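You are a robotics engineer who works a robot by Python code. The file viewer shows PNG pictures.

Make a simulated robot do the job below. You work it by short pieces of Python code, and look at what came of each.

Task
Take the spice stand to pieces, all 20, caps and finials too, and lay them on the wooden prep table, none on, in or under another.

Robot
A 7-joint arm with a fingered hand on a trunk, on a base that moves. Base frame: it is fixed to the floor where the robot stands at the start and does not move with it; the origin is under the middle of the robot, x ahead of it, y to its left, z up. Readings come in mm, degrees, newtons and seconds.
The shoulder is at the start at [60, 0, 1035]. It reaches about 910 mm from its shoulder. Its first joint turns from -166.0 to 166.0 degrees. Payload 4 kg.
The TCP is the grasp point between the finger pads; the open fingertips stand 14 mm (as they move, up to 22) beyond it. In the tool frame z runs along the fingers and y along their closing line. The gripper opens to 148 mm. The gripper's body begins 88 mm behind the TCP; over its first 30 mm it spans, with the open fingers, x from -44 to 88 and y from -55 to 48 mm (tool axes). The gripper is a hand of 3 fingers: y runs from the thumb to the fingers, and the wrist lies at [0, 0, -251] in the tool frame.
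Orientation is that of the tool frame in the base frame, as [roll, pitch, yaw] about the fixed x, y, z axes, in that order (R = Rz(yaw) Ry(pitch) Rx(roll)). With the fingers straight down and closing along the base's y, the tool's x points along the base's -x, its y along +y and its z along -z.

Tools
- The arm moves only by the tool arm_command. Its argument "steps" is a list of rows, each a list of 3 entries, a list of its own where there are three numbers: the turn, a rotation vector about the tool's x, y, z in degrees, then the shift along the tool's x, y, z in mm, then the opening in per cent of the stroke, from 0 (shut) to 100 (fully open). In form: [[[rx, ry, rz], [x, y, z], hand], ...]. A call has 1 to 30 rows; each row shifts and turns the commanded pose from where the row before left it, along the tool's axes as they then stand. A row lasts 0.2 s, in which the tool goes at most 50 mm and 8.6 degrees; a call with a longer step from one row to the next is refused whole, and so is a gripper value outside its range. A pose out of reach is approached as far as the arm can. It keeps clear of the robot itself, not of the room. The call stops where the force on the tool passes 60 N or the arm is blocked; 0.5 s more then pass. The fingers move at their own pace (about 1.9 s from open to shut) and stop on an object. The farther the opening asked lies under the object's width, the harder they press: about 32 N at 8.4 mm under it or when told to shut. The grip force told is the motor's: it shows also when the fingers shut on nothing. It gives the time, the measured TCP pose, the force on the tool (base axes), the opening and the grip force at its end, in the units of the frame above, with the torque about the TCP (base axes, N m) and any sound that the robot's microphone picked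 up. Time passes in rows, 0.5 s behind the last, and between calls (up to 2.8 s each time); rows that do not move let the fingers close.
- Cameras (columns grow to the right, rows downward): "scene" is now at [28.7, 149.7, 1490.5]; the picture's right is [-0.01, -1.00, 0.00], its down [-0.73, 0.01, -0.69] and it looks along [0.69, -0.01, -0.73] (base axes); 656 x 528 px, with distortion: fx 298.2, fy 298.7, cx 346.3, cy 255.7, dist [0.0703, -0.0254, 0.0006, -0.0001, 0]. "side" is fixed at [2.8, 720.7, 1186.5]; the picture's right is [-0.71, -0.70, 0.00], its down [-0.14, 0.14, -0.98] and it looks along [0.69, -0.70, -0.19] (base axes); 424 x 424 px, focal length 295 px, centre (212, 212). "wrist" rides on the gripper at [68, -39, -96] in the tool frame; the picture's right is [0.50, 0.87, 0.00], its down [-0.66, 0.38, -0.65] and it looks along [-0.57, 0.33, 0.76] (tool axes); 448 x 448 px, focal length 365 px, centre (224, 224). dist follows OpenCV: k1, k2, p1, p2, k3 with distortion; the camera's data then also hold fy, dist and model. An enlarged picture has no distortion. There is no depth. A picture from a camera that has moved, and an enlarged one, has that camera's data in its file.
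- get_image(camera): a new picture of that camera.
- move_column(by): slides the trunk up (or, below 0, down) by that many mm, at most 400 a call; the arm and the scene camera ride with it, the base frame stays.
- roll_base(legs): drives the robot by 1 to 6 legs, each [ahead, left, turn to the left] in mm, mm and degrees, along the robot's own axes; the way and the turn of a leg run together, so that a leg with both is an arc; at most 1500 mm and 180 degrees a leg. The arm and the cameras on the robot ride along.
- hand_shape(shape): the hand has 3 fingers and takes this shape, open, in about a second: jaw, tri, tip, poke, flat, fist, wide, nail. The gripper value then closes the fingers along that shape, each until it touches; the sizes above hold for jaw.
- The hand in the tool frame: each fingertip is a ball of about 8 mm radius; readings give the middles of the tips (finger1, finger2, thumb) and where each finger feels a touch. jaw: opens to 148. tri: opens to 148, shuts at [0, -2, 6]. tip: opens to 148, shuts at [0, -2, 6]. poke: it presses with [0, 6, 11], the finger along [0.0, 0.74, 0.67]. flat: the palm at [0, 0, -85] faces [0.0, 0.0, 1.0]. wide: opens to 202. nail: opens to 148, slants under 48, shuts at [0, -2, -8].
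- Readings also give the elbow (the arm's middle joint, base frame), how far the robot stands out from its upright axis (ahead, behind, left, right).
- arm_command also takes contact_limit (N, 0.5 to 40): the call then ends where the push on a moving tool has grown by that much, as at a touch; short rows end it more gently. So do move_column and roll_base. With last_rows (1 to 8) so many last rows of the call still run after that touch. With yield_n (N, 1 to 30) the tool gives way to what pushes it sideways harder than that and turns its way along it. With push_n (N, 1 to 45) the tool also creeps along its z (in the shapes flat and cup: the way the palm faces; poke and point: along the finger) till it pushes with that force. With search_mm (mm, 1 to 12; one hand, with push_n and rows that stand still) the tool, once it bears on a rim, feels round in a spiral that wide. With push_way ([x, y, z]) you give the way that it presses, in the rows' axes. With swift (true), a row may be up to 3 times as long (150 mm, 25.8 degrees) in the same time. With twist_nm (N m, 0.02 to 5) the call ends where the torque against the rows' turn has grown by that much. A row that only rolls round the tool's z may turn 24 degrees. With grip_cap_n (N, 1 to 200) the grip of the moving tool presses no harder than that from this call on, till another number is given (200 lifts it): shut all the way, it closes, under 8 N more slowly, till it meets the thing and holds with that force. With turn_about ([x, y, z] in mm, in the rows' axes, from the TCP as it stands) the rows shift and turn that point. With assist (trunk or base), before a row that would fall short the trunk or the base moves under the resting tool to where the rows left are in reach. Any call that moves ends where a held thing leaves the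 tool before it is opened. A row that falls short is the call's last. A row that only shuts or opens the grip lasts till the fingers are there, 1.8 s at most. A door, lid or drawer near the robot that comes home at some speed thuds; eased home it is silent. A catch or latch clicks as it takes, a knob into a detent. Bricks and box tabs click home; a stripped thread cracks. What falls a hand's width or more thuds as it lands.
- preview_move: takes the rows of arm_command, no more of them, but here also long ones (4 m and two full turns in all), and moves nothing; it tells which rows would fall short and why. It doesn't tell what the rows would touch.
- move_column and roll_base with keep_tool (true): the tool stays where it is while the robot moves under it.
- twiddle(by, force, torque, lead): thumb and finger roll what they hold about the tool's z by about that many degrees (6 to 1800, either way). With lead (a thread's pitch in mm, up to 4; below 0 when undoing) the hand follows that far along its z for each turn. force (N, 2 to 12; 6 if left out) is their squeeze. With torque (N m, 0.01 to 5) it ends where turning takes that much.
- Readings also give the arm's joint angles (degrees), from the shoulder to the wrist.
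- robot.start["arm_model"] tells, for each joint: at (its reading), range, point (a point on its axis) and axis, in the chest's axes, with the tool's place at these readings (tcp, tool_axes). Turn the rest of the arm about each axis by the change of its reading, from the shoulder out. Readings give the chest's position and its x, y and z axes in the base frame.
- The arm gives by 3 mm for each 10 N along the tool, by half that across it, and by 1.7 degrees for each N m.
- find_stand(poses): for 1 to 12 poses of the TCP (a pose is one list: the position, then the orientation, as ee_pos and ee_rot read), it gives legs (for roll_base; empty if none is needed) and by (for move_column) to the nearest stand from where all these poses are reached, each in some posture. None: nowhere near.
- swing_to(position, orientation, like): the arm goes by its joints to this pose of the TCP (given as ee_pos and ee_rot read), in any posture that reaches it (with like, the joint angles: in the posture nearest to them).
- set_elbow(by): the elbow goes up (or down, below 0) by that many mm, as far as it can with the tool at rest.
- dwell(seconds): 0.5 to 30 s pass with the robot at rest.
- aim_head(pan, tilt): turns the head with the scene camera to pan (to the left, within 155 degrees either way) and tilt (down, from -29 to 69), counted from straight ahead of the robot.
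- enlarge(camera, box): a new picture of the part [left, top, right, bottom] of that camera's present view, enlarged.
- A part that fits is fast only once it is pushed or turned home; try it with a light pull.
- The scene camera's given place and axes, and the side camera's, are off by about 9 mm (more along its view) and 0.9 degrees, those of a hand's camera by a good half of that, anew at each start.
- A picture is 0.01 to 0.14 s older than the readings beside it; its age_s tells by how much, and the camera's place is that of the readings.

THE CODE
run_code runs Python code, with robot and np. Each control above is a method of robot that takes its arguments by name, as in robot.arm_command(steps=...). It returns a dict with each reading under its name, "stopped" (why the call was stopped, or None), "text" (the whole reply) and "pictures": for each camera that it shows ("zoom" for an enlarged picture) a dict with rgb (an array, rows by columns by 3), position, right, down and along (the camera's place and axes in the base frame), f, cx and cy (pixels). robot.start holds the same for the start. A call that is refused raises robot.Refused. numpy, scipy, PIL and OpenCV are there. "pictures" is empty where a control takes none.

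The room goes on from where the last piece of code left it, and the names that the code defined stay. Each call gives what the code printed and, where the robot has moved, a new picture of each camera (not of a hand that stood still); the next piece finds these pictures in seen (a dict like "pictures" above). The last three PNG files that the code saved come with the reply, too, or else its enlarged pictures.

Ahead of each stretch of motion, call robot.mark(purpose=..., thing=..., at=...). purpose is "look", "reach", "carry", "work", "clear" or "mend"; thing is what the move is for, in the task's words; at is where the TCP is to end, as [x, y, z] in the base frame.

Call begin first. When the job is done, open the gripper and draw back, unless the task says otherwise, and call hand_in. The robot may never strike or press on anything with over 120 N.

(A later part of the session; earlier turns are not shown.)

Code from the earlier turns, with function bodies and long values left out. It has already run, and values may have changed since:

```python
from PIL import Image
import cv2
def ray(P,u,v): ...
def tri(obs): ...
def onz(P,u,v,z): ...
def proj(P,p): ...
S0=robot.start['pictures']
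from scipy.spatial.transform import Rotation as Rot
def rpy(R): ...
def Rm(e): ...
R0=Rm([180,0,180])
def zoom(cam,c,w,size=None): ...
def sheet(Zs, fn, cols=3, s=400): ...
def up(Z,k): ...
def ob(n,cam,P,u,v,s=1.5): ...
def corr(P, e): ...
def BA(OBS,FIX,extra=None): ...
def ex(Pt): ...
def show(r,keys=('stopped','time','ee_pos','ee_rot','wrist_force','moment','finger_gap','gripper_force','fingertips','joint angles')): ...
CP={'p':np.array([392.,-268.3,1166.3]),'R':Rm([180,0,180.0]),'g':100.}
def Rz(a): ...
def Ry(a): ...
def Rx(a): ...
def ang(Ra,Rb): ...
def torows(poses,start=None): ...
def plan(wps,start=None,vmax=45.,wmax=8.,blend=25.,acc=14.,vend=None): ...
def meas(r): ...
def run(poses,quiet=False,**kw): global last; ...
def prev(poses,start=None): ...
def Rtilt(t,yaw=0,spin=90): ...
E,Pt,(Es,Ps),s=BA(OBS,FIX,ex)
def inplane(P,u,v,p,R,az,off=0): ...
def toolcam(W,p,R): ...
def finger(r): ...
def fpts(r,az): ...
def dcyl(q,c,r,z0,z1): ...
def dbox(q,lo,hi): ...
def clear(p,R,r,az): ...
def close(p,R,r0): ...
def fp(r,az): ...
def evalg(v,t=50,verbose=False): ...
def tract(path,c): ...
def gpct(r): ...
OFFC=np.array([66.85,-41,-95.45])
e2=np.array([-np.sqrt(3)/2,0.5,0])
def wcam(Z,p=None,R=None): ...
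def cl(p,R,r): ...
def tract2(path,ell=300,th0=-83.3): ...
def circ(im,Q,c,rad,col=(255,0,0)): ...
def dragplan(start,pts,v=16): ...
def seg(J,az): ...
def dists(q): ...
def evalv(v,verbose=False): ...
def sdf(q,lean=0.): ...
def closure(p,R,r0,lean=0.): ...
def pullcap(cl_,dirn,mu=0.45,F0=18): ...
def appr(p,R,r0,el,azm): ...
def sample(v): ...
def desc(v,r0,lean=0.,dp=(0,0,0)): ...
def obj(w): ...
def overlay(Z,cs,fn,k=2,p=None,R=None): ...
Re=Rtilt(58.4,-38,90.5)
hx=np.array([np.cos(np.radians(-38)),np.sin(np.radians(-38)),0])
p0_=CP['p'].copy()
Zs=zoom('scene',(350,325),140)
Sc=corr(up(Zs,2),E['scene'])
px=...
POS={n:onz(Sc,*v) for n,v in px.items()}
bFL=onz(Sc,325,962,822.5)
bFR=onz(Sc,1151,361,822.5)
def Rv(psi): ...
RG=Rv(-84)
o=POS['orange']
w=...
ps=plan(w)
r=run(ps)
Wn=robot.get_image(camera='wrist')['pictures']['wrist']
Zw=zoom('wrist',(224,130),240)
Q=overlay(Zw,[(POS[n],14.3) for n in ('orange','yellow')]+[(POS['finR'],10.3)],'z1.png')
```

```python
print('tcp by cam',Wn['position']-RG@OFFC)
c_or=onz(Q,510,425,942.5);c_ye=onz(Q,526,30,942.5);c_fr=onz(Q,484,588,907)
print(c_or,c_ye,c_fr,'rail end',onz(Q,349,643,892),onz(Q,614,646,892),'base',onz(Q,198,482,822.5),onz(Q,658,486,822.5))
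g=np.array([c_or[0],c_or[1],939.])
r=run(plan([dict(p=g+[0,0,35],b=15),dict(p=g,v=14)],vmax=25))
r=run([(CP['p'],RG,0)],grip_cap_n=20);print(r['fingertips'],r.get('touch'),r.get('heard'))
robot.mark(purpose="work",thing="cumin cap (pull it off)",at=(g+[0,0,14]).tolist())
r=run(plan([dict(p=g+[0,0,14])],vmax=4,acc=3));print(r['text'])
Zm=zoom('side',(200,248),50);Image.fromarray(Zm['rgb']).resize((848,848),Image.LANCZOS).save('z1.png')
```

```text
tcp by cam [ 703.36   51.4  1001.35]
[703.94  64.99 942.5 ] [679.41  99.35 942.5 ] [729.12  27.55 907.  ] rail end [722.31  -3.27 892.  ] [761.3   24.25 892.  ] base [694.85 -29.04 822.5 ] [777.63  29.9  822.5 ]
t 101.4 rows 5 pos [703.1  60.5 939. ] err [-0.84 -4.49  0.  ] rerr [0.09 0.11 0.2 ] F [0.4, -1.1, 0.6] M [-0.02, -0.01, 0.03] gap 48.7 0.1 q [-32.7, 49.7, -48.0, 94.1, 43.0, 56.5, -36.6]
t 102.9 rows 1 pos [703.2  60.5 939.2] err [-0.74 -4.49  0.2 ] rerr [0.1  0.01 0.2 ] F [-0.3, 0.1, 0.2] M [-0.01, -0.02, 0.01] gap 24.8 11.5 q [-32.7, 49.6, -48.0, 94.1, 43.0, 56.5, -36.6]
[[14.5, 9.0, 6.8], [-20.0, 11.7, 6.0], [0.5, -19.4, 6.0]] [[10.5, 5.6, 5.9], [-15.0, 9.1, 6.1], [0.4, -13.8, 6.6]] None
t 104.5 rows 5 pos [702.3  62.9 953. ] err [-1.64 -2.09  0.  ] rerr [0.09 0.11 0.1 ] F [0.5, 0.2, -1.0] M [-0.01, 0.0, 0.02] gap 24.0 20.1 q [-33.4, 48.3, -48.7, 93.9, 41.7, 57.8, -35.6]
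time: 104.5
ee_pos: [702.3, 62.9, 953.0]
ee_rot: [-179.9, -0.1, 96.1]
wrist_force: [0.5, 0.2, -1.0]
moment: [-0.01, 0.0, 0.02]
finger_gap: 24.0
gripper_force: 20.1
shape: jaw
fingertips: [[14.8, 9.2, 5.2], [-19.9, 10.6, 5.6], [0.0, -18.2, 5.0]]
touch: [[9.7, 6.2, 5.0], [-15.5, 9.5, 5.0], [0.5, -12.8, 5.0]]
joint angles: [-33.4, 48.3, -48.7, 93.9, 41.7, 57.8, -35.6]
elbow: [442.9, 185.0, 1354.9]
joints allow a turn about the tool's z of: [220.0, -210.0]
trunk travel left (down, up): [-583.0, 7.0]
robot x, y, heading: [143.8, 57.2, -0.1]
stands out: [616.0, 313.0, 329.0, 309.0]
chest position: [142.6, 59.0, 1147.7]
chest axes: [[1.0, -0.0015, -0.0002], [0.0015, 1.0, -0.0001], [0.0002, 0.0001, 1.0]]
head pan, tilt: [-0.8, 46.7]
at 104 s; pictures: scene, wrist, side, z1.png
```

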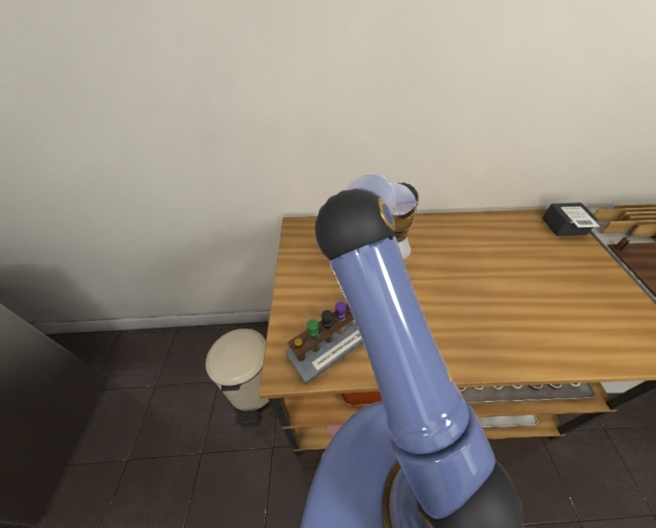

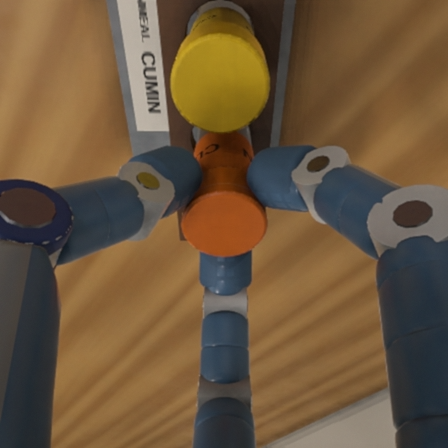

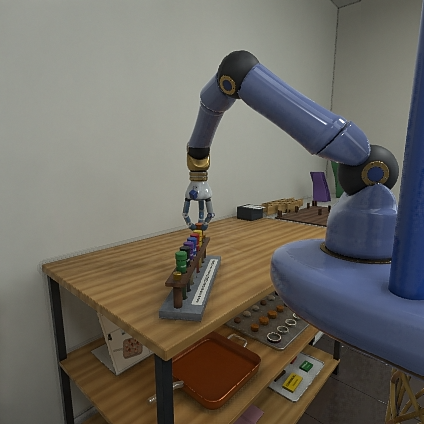

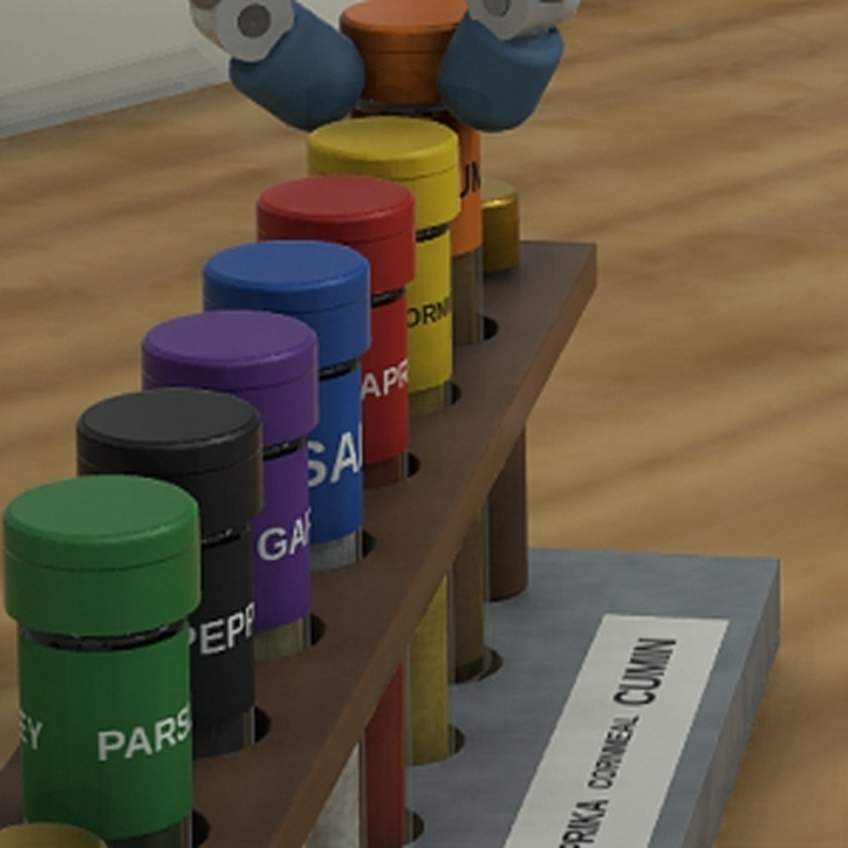

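```python
AD=np.array([np.cos(np.radians(-54.3)),np.sin(np.radians(-54.3)),0]);ND=np.array([-AD[1],AD[0],0])
def tilted(c,off,R,deg,d=AD):
    T=Rot.from_rotvec(np.cross([0,0,1.],d)*np.radians(deg)).as_matrix();return (c+T@off,T@R,0)
r=run(plan([dict(p=g)],vmax=5,acc=3),grip_cap_n=200,contact_limit=6);print(r['fingertips'])
cc=CP['p']+[0,0,-7];off_=np.array([0,0,7.])
robot.mark(purpose="work",thing="cumin cap (lever it loose)",at=g.tolist())
for a0,a1 in ((0,8),(8,15)):
    r=run([tilted(cc,off_,RG,a) for a in np.linspace(a0,a1,4)[1:]]);print(a1,r.get('heard'),r['fingertips'],r.get('touch'))
    if r.get('heard'): break
Zm=zoom('side',(200,238),50);Image.fromarray(Zm['rgb']).resize((848,848),Image.LANCZOS).save('z1.png')
```

```text
t 105.6 rows 4 pos [701.9  63.1 939. ] err [-2.04 -1.89  0.  ] rerr [0.09 0.11 0.1 ] F [-0.7, -1.0, -0.6] M [-0.07, -0.02, 0.01] gap 24.8 31.5 q [-32.9, 49.3, -47.7, 94.3, 42.5, 56.3, -36.0]
[[13.7, 9.4, 5.3], [-18.0, 10.8, 5.4], [0.4, -17.1, 5.2]]
t 106.7 rows 3 pos [702.5  61.8 939.3] err [-2.01 -2.4   0.37] rerr [0.22 0.34 0.18] F [-0.2, 0.0, 1.2] M [0.03, 0.0, -0.01] gap 24.8 32.0 q [-25.7, 51.0, -44.1, 88.4, 43.7, 65.1, -38.2]
8 pop [[14.9, 9.4, 4.6], [-18.0, 10.8, 5.4], [0.4, -17.1, 5.2]] [[11.0, 7.3, 5.5], [-13.7, 8.6, 4.6], [-0.6, -13.5, 4.8]]
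at 107 s; pictures: scene, wrist, side, z1.png
```

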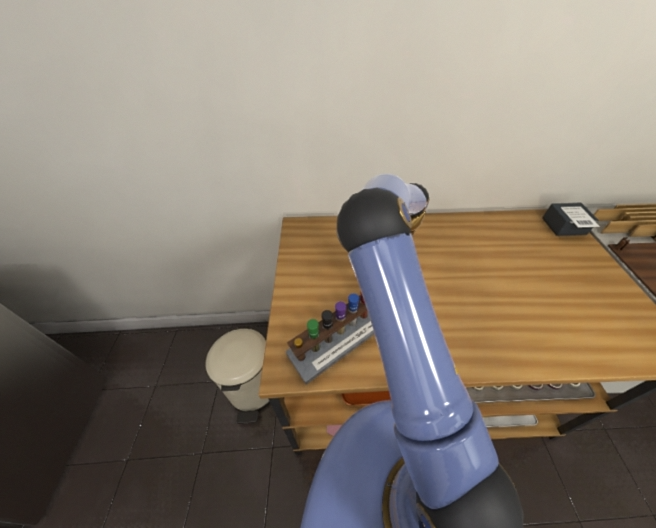

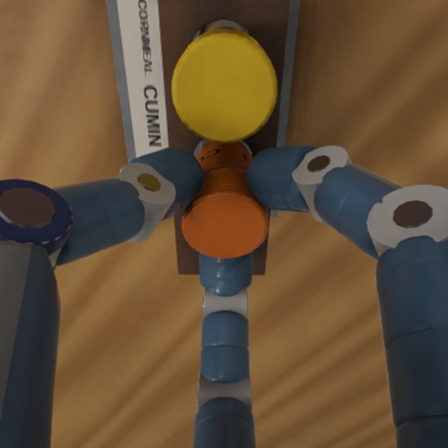

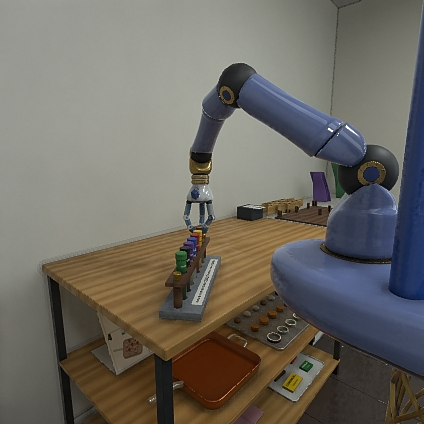

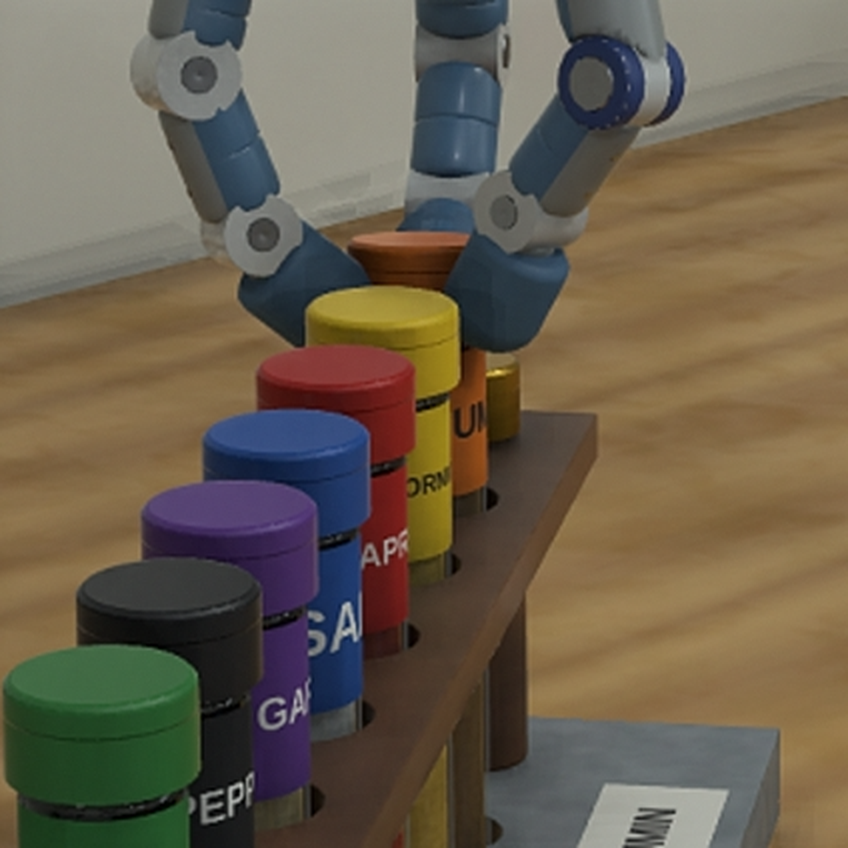

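```python
robot.mark(purpose="carry",thing="cumin cap",at=[g[0],g[1],970])
r=run(plan([dict(p=g+[0,0,6],R=tilted(cc,off_,RG,4)[1],v=6,b=3),dict(p=g+[0,0,30],R=RG,v=14)],acc=5));print(r.get('heard'),r['fingertips'])
Zm=zoom('side',(200,235),50);Image.fromarray(Zm['rgb']).resize((848,848),Image.LANCZOS).save('z1.png')
Zw=zoom('wrist',(224,170),240);Image.fromarray(Zw['rgb']).resize((896,896),Image.LANCZOS).save('z2.png')
```

```text
t 108.8 rows 8 pos [701.4  62.8 969.5] err [-2.54 -2.19  0.5 ] rerr [-0.02  0.2   0.1 ] F [0.2, -0.4, -0.9] M [0.02, 0.0, -0.02] gap 24.0 22.3 q [-34.1, 47.1, -50.0, 93.2, 40.5, 59.6, -34.7]
None [[14.4, 9.4, 5.0], [-19.0, 9.4, 5.6], [-0.4, -18.0, 5.5]]
at 109 s; pictures: scene, wrist, side, z1.png, z2.png
```

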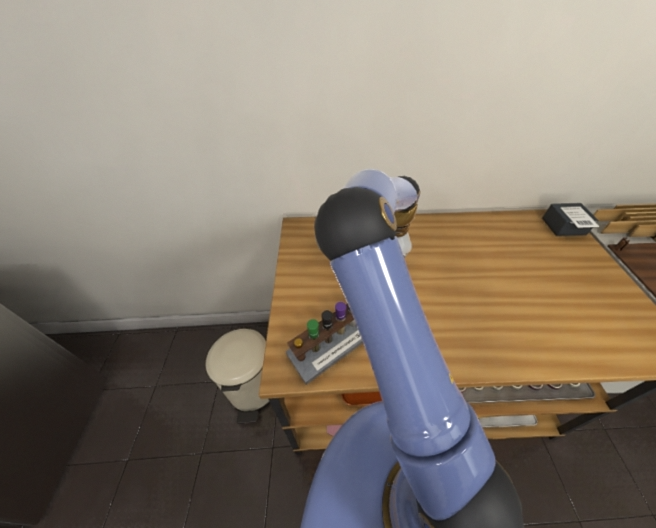

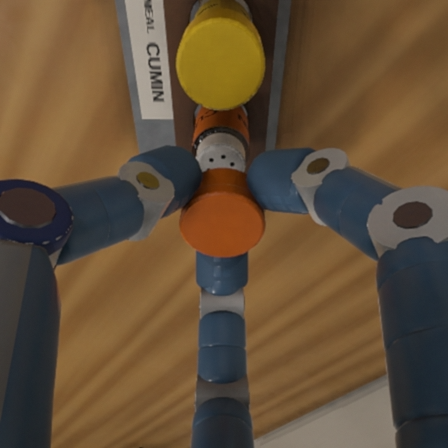

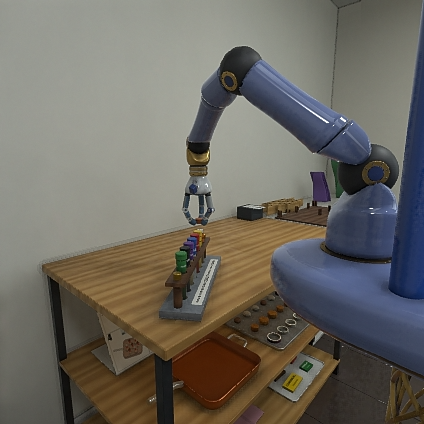

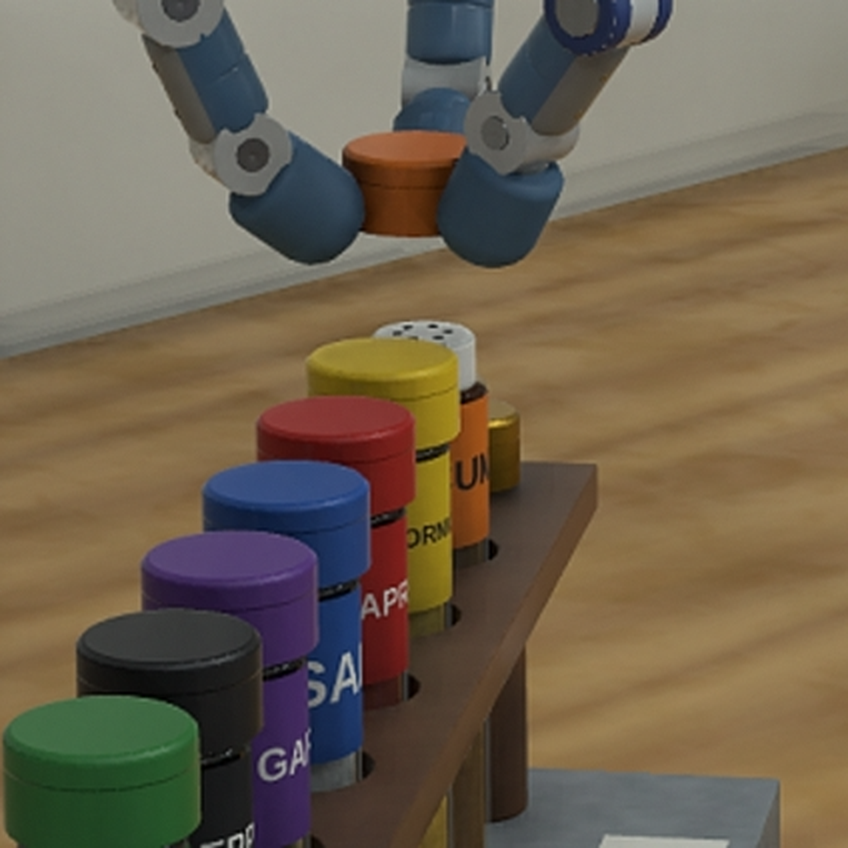

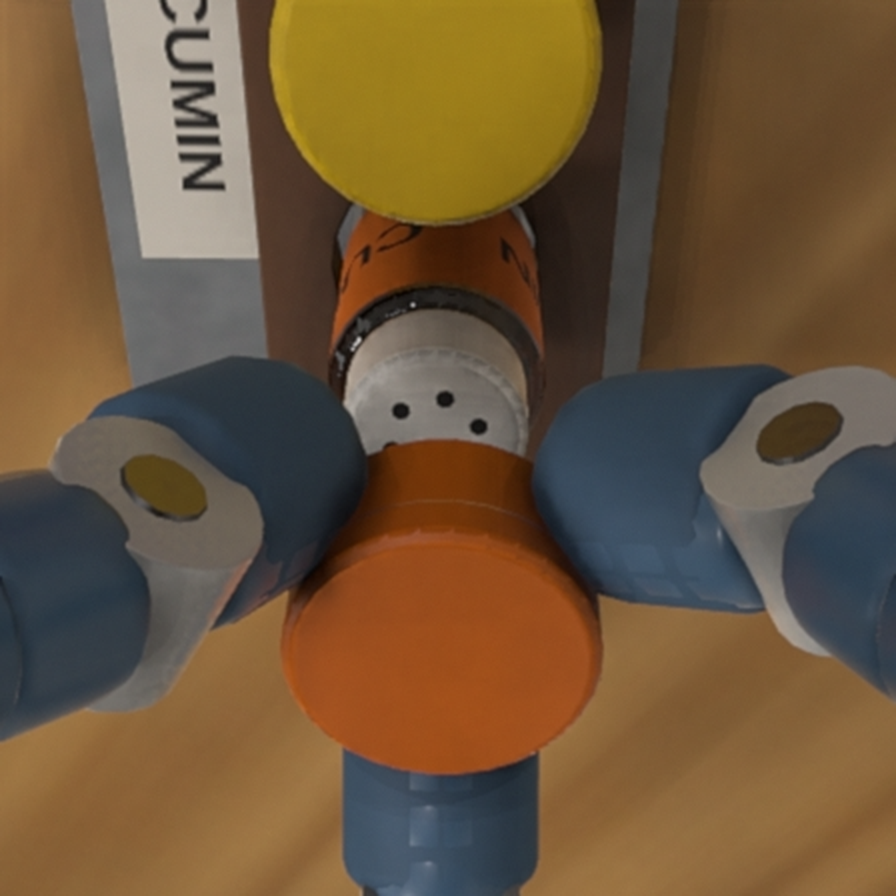

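```python
def touchdown(zmin,lim=2.5,v=4):
    p0_,R0_,g0=CP['p'].copy(),CP['R'],CP['g']
    r=run(plan([dict(p=[p0_[0],p0_[1],zmin])],vmax=v,acc=4),contact_limit=lim,quiet=True)
    if r['stopped']: CP.update(p=np.array([p0_[0],p0_[1],r['ee_pos'][2]]),R=R0_,g=g0)
    print('touch z',r['ee_pos'],r['wrist_force'],bool(r['stopped']),r.get('heard'));return r
ORDER=['orange','yellow','red','blue','purple','black','green']
LBL=dict(zip(ORDER,['cumin','cornmeal','paprika','salt','garlic','pepper','parsley']))
CAPDEST={n:np.array([704,65,0.])+100*ND+(55-55*k)*AD for k,n in enumerate(ORDER)}
TUBEDEST={n:np.array([548,-320+55*k,0.]) for k,n in enumerate(ORDER)}
print(CAPDEST)
RC=Rv(-115);d=CAPDEST['orange']
robot.mark(purpose="carry",thing="cumin cap",at=[d[0],d[1],815])
r=run(plan([dict(p=d+[0,0,965],R=RC,b=70),dict(p=d+[0,0,826])]))
r=touchdown(808)
Zw=zoom('wrist',(224,200),240);Image.fromarray(Zw['rgb']).resize((896,896),Image.LANCZOS).save('z2.png')
Zm=zoom('side',tuple(proj(corr(S0['side'],E['side']),d+[0,0,820])),40);Image.fromarray(Zm['rgb']).resize((848,848),Image.LANCZOS).save('z1.png')
print(r['fingertips'],r.get('touch'))
```

```text
{'orange': array([817.3 ,  78.69,   0.  ]), 'yellow': array([785.21, 123.35,   0.  ]), 'red': array([753.11, 168.02,   0.  ]), 'blue': array([721.02, 212.68,   0.  ]), 'purple': array([688.92, 257.35,   0.  ]), 'black': array([656.83, 302.01,   0.  ]), 'green': array([624.73, 346.68,   0.  ])}
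t 111.3 rows 10 pos [816.   77.9 825.6] err [-1.3  -0.79 -0.4 ] rerr [0.08 0.18 0.2 ] F [-0.2, -0.2, 0.7] M [0.01, 0.04, 0.01] gap 24.0 22.1 q [-21.0, 78.4, -46.9, 54.0, 52.2, 65.2, 5.0]
STOPPED stopped in row 5: the force on the tool changed by as much as was asked; the commanded pose now lies on the row's line, as far along as the tool got
touch z [814.9, 79.2, 814.6] [-1.3, -0.2, 1.4] True None
[[14.3, 9.3, 5.3], [-19.2, 10.5, 5.1], [-0.2, -16.8, 5.3]] [[9.9, 6.9, 4.5], [-15.5, 8.6, 5.2], [0.4, -13.5, 5.1]]
at 113 s; pictures: scene, wrist, side, z2.png, z1.png
```

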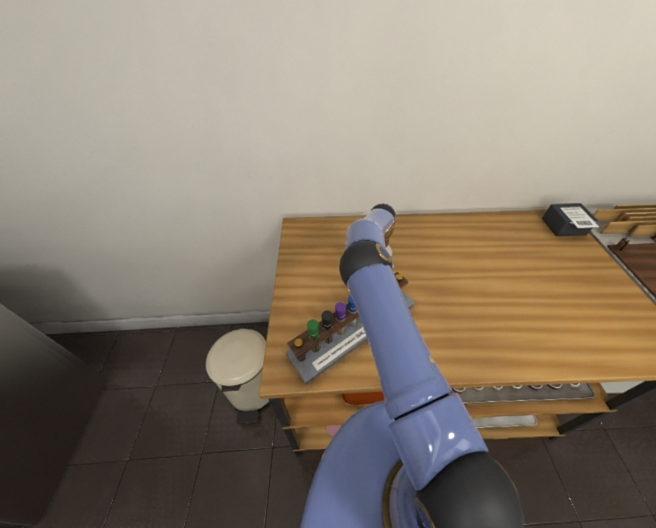

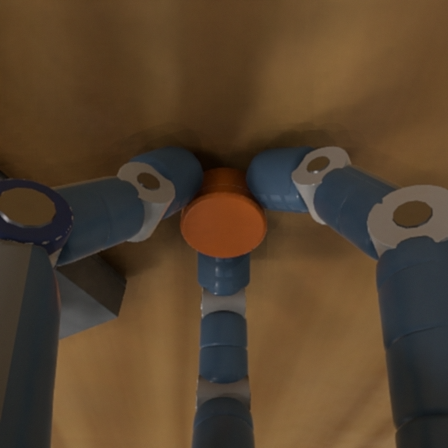

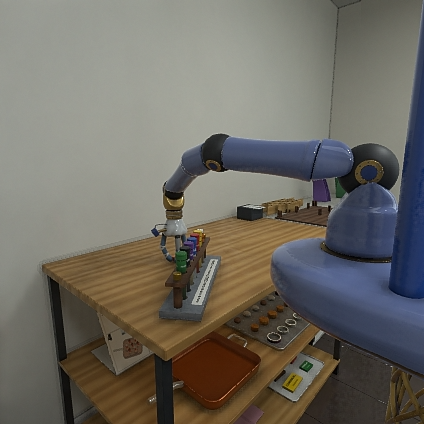

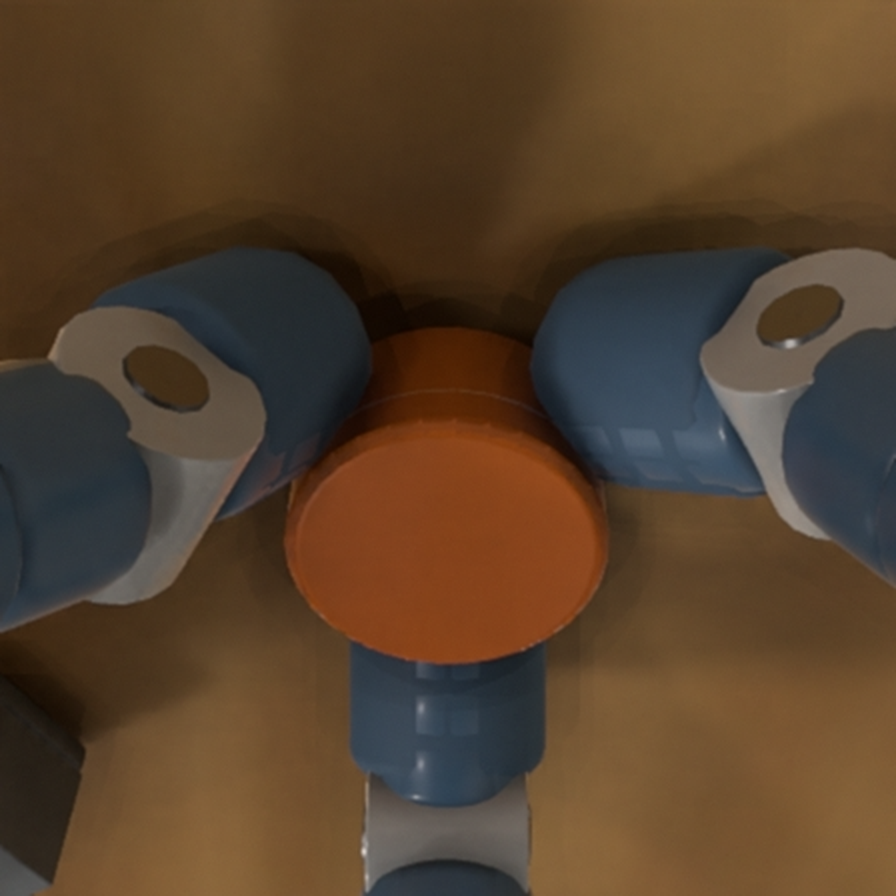

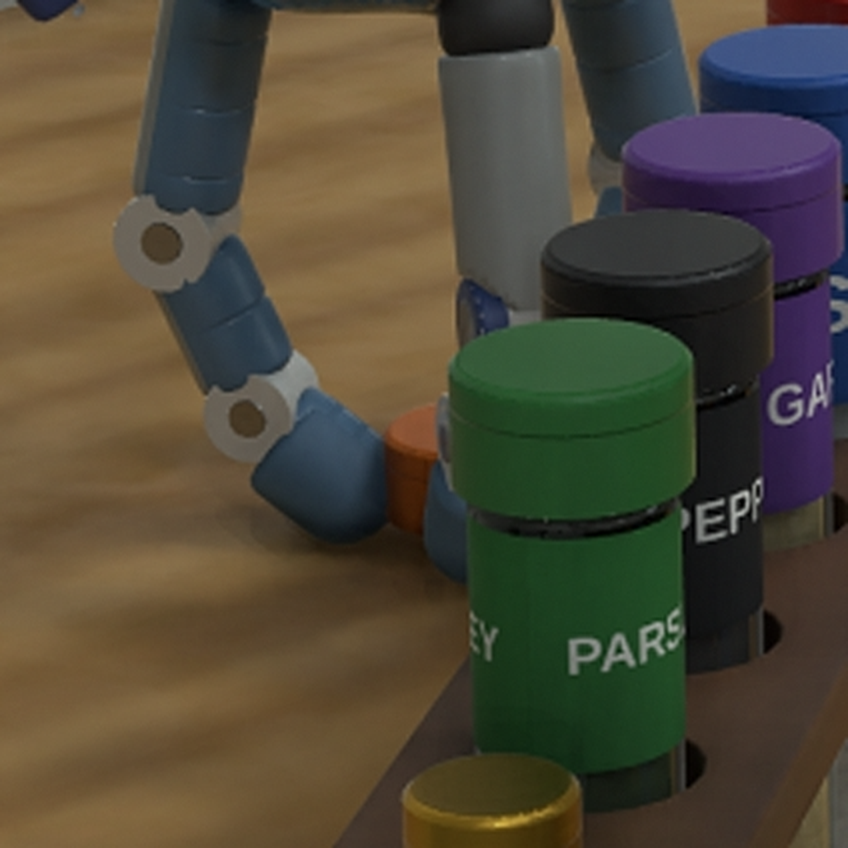

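```python
def xy(p,z): return np.array([p[0],p[1],z],float)
def after_open(g,wps,**kw):
    st=dict(p=CP['p'],R=CP['R'],g=g)
    return [(CP['p'],CP['R'],g)]+plan(wps,start=st,**kw)
ROW={'orange':c_or.copy()}
GO=gpct(27.5)
t_=xy(c_or-1.0*AD*0,923)
robot.mark(purpose="reach",thing="cumin tube",at=t_.tolist())
r=run(after_open(GO,[dict(p=xy(CP['p'],975),b=60),dict(p=xy(t_,975),R=RG,b=20),dict(p=t_,v=18)]))
Wa=robot.get_image(camera='wrist')['pictures']['wrist'];Image.fromarray(Wa['rgb']).save('z3.png')
r=run([(CP['p'],RG,0)],grip_cap_n=20);print(r['fingertips'],r.get('heard'))
robot.mark(purpose="carry",thing="cumin tube",at=xy(TUBEDEST['orange'],916).tolist())
r=run(plan([dict(p=xy(t_,1020))],vmax=22,acc=8));print(r.get('heard'),r['fingertips'])
SIDE=corr(S0['side'],E['side'])
Zm=zoom('side',tuple(proj(SIDE,xy(t_,955))),70);Image.fromarray(Zm['rgb']).resize((848,848),Image.LANCZOS).save('z1.png')
```

```text
t 116.8 rows 14 pos [702.7  63.7 921.4] err [-1.24 -1.29 -1.6 ] rerr [0.29 0.13 0.1 ] F [1.1, 0.2, 1.2] M [0.01, 0.06, 0.01] gap 38.1 0.1 q [-31.4, 50.8, -45.3, 94.5, 43.4, 53.9, -36.7]
t 117.9 rows 1 pos [702.6  63.7 923. ] err [-1.34 -1.29  0.  ] rerr [0.3  0.03 0.1 ] F [0.6, -0.5, 0.3] M [-0.02, 0.02, 0.02] gap 19.4 13.1 q [-31.4, 50.7, -45.3, 94.6, 43.5, 53.9, -36.7]
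[[13.0, 8.1, 6.8], [-18.2, 10.6, 6.0], [0.0, -20.4, 6.7]] None
t 119.7 rows 7 pos [ 703.4   61.8 1020.1] err [-0.54 -3.19  0.1 ] rerr [0.3  0.03 0.1 ] F [-1.2, 0.8, -0.9] M [0.0, 0.01, 0.02] gap 19.2 20.0 q [-34.8, 42.8, -52.2, 90.8, 36.8, 64.9, -32.3]
None [[11.9, 7.4, 5.3], [-17.1, 11.2, 6.2], [-0.2, -17.6, 5.8]]
at 120 s; pictures: scene, wrist, side, z3.png, z1.png
```

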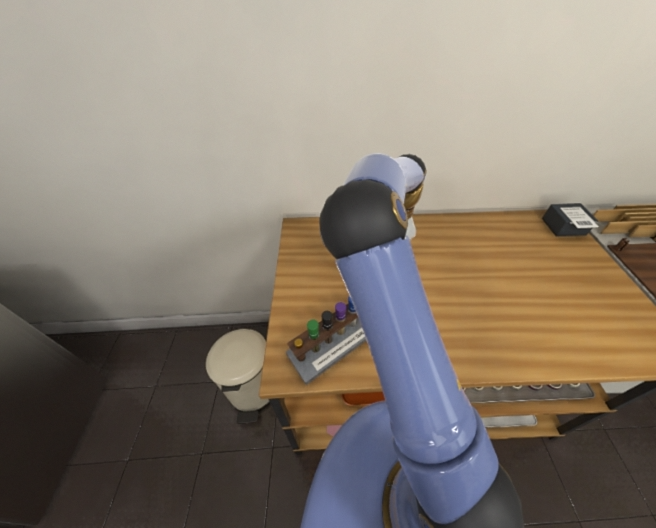

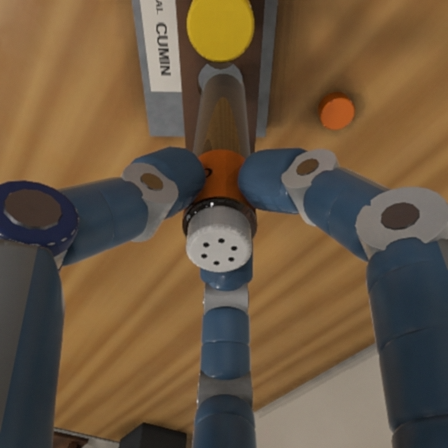

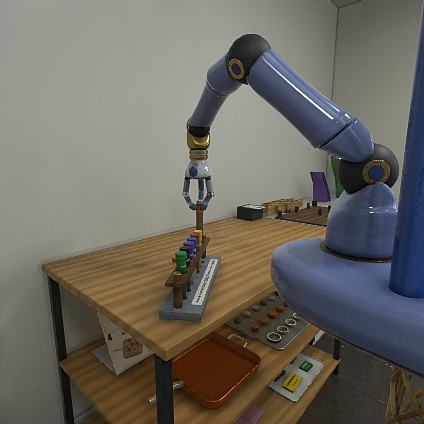

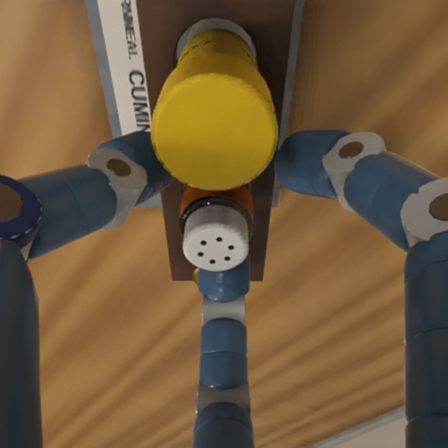

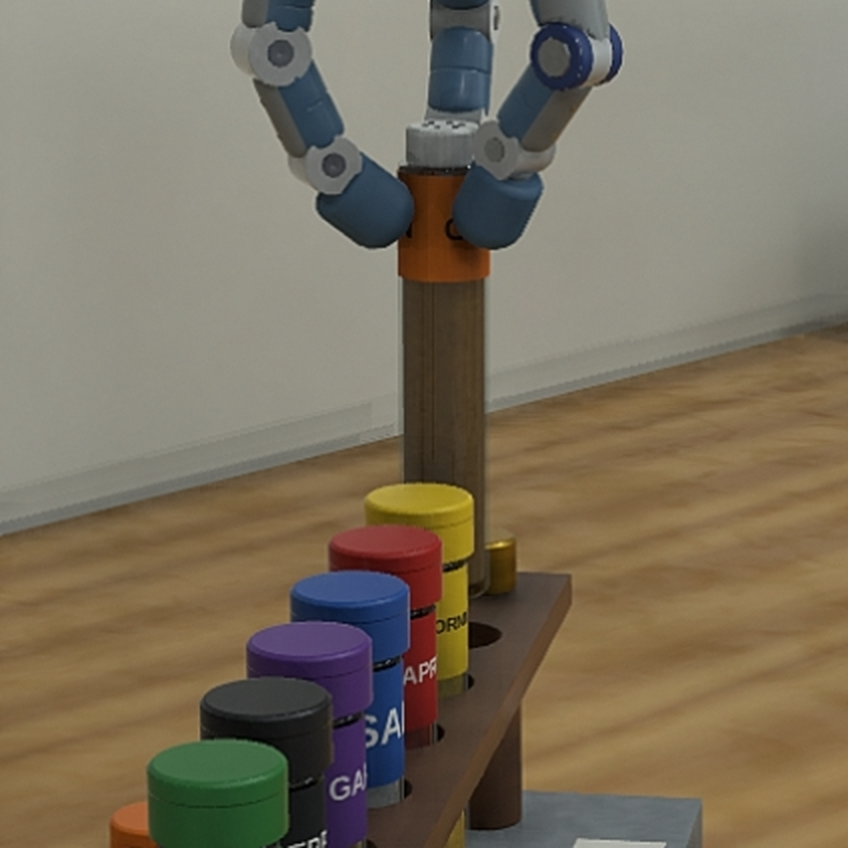

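```python
RT=Rv(-64);d=TUBEDEST['orange']
r=run(plan([dict(p=xy(d,1012),R=RT,b=80),dict(p=xy(d,926))],acc=10))
def scene_now(): return robot.get_image(camera='scene')['pictures']['scene']
Sn=corr(scene_now(),E['scene']);q=proj(Sn,xy(d,850));print(q)
Zs=zoom('scene',tuple(q),80);Image.fromarray(Zs['rgb']).save('z2.png')
Zm=zoom('side',tuple(proj(SIDE,xy(d,865))),60);Image.fromarray(Zm['rgb']).resize((848,848),Image.LANCZOS).save('z1.png')
```

```text
t 123.1 rows 15 pos [ 547.8 -321.8  925. ] err [-0.2 -1.8 -1. ] rerr [0.09 0.49 0.3 ] F [-0.8, -0.2, -0.2] M [0.01, -0.01, 0.01] gap 19.9 19.5 q [19.4, 50.9, -42.4, 90.8, 39.5, 54.5, -101.4]
[533.72 340.97]
at 123 s; pictures: scene, wrist, side, z2.png, z1.png
```

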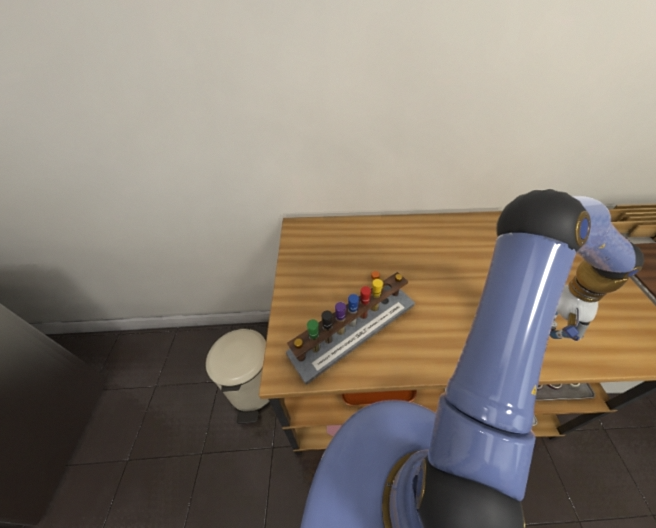

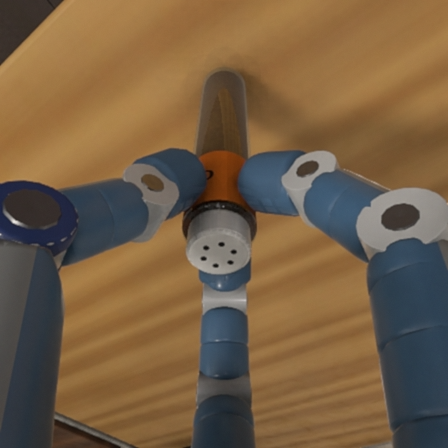

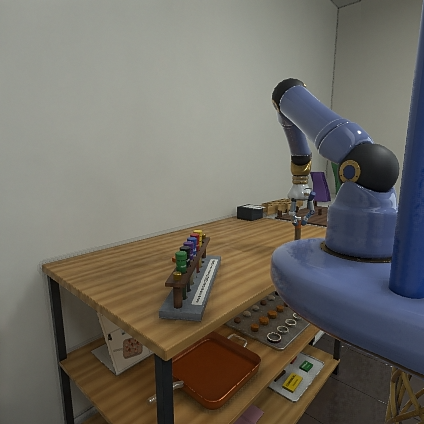

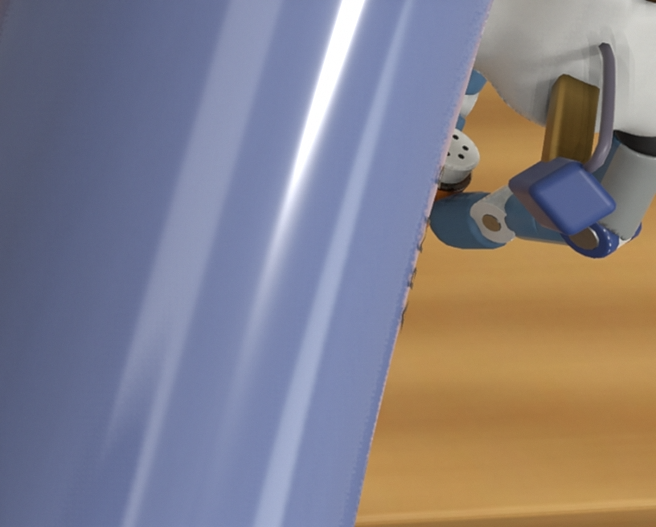

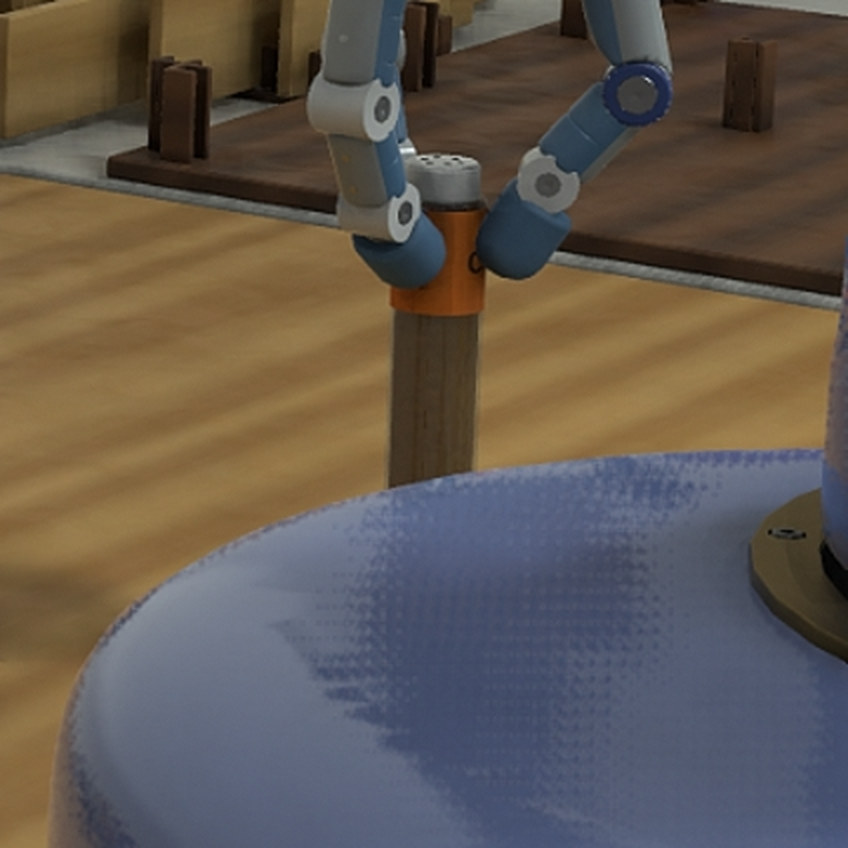

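```python
def tubeaxis(W,top,botrim,zt=-14,zb=115):
    Q=wcam(W,np.zeros(3),np.eye(3));a=onz(Q,*top,zt);b=onz(Q,*botrim,zb)+e2*12;d=b-a
    return a,b,np.degrees(np.arctan2(d[:2],d[2]))
print(tubeaxis(seen['wrist'],(219,253),(224,69)))
r=touchdown(908,lim=2)
r=run([(CP['p'],RT,gpct(27.5))]*2);print(r['fingertips'],r.get('touch'),r.get('heard'))
```

```text
(array([ -4.88,   0.98, -14.  ]), array([ -1.39,   0.8 , 115.  ]), array([ 1.55, -0.08]))
STOPPED stopped in row 5: the force on the tool changed by as much as was asked; the commanded pose now lies on the row's line, as far along as the tool got
touch z [548.2, -322.0, 914.4] [-0.9, 0.7, 0.6] True None
t 125.9 rows 2 pos [ 548.4 -322.   914.4] err [ 0.4 -2.   0. ] rerr [0.   0.45 0.3 ] F [0.0, 0.5, 0.3] M [0.01, -0.01, 0.0] gap 40.3 0.0 q [20.0, 51.8, -41.4, 90.7, 39.9, 53.4, -101.6]
[[23.6, 13.5, 4.8], [-25.3, 13.6, 6.1], [-0.2, -28.4, 5.6]] None None
at 126 s; pictures: scene, wrist, side
```

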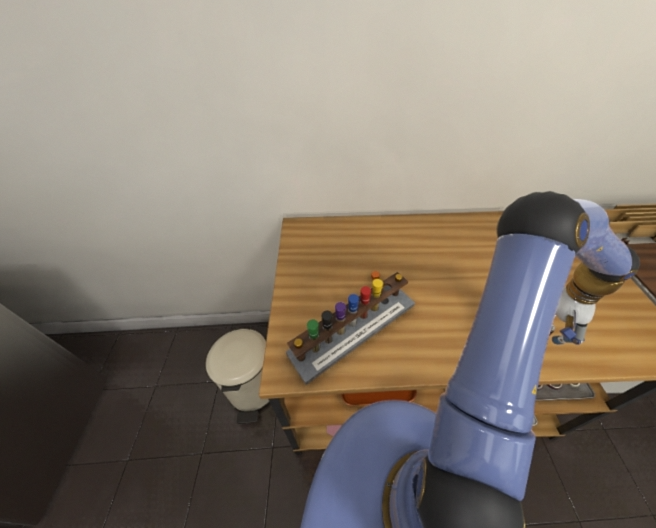

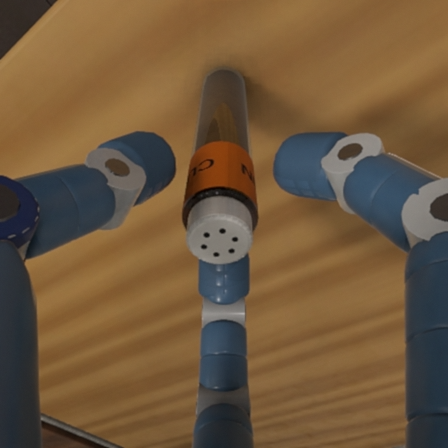

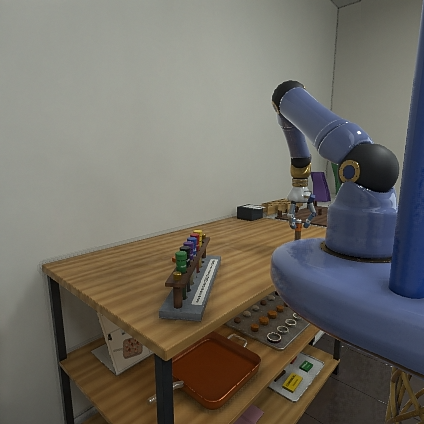

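```python
def wpic(): return robot.get_image(camera='wrist')['pictures']['wrist']
Wb=wpic();print('rest check',np.abs(Wb['rgb'][130:270,180:265].astype(int)-seen['wrist']['rgb'][130:270,180:265]).mean())
def fitcircle(W,c0,rad,z,span=6,p=None,R=None,arc=(-110,110)):
    Q=wcam(W,p,R);im=cv2.GaussianBlur(W['rgb'].astype(np.float32),(0,0),0.7)
    far=(Q['along'][:2]/np.linalg.norm(Q['along'][:2]));a0=np.arctan2(far[1],far[0])
    an=a0+np.radians(np.linspace(*arc,40));U=np.c_[np.cos(an),np.sin(an),0*an]
    def pr(P):
        q=P-Q['position'];zz=q@Q['along'];return np.c_[Q['cx']+Q['f']*(q@Q['right'])/zz,Q['cy']+Q['f']*(q@Q['down'])/zz]-0.5
    def smp(P):
        uv=pr(P).astype(np.float32);return cv2.remap(im,uv[:,0][None],uv[:,1][None],cv2.INTER_LINEAR,borderMode=cv2.BORDER_REPLICATE)[0]
    best=(-1,None)
    for dx in np.arange(-span,span+.01,.4):
        for dy in np.arange(-span,span+.01,.4):
            c=np.array([c0[0]+dx,c0[1]+dy,z]);s=np.sqrt(np.linalg.norm(smp(c+U*(rad-.6))-smp(c+U*(rad+.6)),axis=1)).mean()
            if s>best[0]: best=(s,c)
    return best[1],best[0]
SH=[]
def snap(cs=(),W=None):
    W=W or wpic();Q=wcam(W);im=W['rgb'].copy()
    for c_,rr in cs: circ(im,Q,c_,rr,(0,255,255))
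    SH.append(im);return W
def flush(fn='z1.png',cols=3):
    global SH
    while len(SH)%cols: SH.append(np.zeros_like(SH[0]))
    Image.fromarray(np.vstack([np.hstack(SH[i:i+cols]) for i in range(0,len(SH),cols)])).save(fn);SH=[]
def white(W): 
    a=W['rgb'][132:166,203:243].astype(int);return ((a.min(2)>110)&(a.max(2)-a.min(2)<35)).mean()
def do_cap(n,c,rise=985):
    nm=LBL[n];gp=xy(c,941.5)
    robot.mark(purpose="reach",thing=nm+" cap",at=gp.tolist())
    r=run(plan([dict(p=xy(CP['p'],rise+10),g=gpct(29),b=45),dict(p=xy(gp,rise+5),R=RG,g=gpct(30),b=32),dict(p=gp,v=22)]))
    W=wpic();c2,s=fitcircle(W,c,14.5,942.3);snap([(c2,14.5)],W);print('cap off by',c2[:2]-c[:2],round(s,1))
    if np.linalg.norm(c2[:2]-c[:2])>5.5: print('CHECK');return False
    r=run([(CP['p'],RG,0)],grip_cap_n=200,quiet=True)
    robot.mark(purpose="work",thing=nm+" cap (lever it loose)",at=gp.tolist())
    cc=xy(c2,933);off=gp-cc;popped=False
    for a0,a1 in ((0,8),(8,13)):
        r=run([tilted(cc,off,RG,a) for a in np.linspace(a0,a1,4)[1:]],quiet=True);print(a1,r.get('heard'),r['fingertips'],r['gripper_force'])
        if 'pop' in str(r.get('heard')): popped=True;break
    if not popped: snap();print('NO POP');return False
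    d=CAPDEST[n];robot.mark(purpose="carry",thing=nm+" cap",at=xy(d,817).tolist())
    r=run(plan([dict(p=gp+[0,0,6],R=tilted(cc,off,RG,a1/2)[1],v=7,b=3),dict(p=gp+[0,0,28],R=RG,v=16)],acc=6),quiet=True)
    W=snap();print('white',white(W),r.get('heard'))
    if white(W)<0.25: print('TUBE CAME ALONG?');return False
    r=run(plan([dict(p=xy(d,968),R=RC,b=70),dict(p=xy(d,823))]),quiet=True)
    r=touchdown(812);ROW[n]=c2;return True
def do_tube(n):
    nm=LBL[n];t_=xy(ROW[n]+0.8*AD,922)
    robot.mark(purpose="reach",thing=nm+" tube",at=t_.tolist())
    r=run(after_open(GO,[dict(p=xy(CP['p'],978),b=60),dict(p=xy(t_,978),R=RG,b=20),dict(p=t_,v=20)]))
    snap()
    r=run([(CP['p'],RG,0)],grip_cap_n=20,quiet=True);print(r['fingertips'],r['finger_gap'],r.get('heard'))
    if not 15<r['finger_gap']<25: print('GRIP?');return False
    d=TUBEDEST[n];robot.mark(purpose="carry",thing=nm+" tube",at=xy(d,914).tolist())
    r=run(plan([dict(p=xy(t_,1045),v=26,b=28),dict(p=xy(d,1010),R=RT,b=70),dict(p=xy(d,921))],acc=10));print(r.get('heard'))
    snap()
    r=touchdown(906,lim=2)
    r=run([(CP['p'],RT,GO)]*2,quiet=True);print(r.get('heard'));snap();return True
ok=do_cap('yellow',c_ye) and do_tube('yellow');flush()
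```

```text
rest check 7.266918767507002
t 129.8 rows 16 pos [677.5  97.8 940.5] err [-1.91 -1.55 -1.  ] rerr [0.16 0.42 0.3 ] F [0.1, 0.7, -0.6] M [-0.01, -0.01, 0.0] gap 44.5 0.0 q [-38.2, 46.1, -46.9, 100.0, 41.3, 53.3, -32.8]
cap off by [ 1.6 -5.2] 9.7
8 pop [[13.7, 8.4, 4.5], [-17.9, 10.7, 5.1], [0.3, -18.9, 5.6]] 22.1
white 0.3272058823529412 None
STOPPED stopped in row 4: the force on the tool changed by as much as was asked; the commanded pose now lies on the row's line, as far along as the tool got
touch z [784.5, 123.3, 813.2] [-1.0, 1.6, 0.2] True None
t 142.0 rows 14 pos [680.8  92.2 921.4] err [-0.68 -1.3  -0.6 ] rerr [0.19 0.12 0.  ] F [1.0, 0.0, 0.5] M [-0.02, 0.03, 0.02] gap 38.4 0.0 q [-36.0, 47.9, -44.8, 99.9, 42.6, 50.9, -34.0]
[[16.8, 9.9, 5.9], [-11.8, 7.0, 5.7], [0.2, -18.6, 6.2]] 18.8 None
t 147.6 rows 19 pos [ 546.7 -267.6  922.1] err [-1.3 -2.6  1.1] rerr [0.32 0.27 0.1 ] F [0.5, -0.5, -0.7] M [0.0, -0.01, 0.0] gap 18.8 13.7 q [12.9, 45.9, -41.9, 100.8, 39.2, 49.3, -99.4]
None
STOPPED stopped in row 4: the force on the tool changed by as much as was asked; the commanded pose now lies on the row's line, as far along as the tool got
touch z [547.2, -268.1, 915.6] [-0.1, -0.2, -0.6] True None
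None
at 150 s; pictures: scene, wrist, side, z1.png
```

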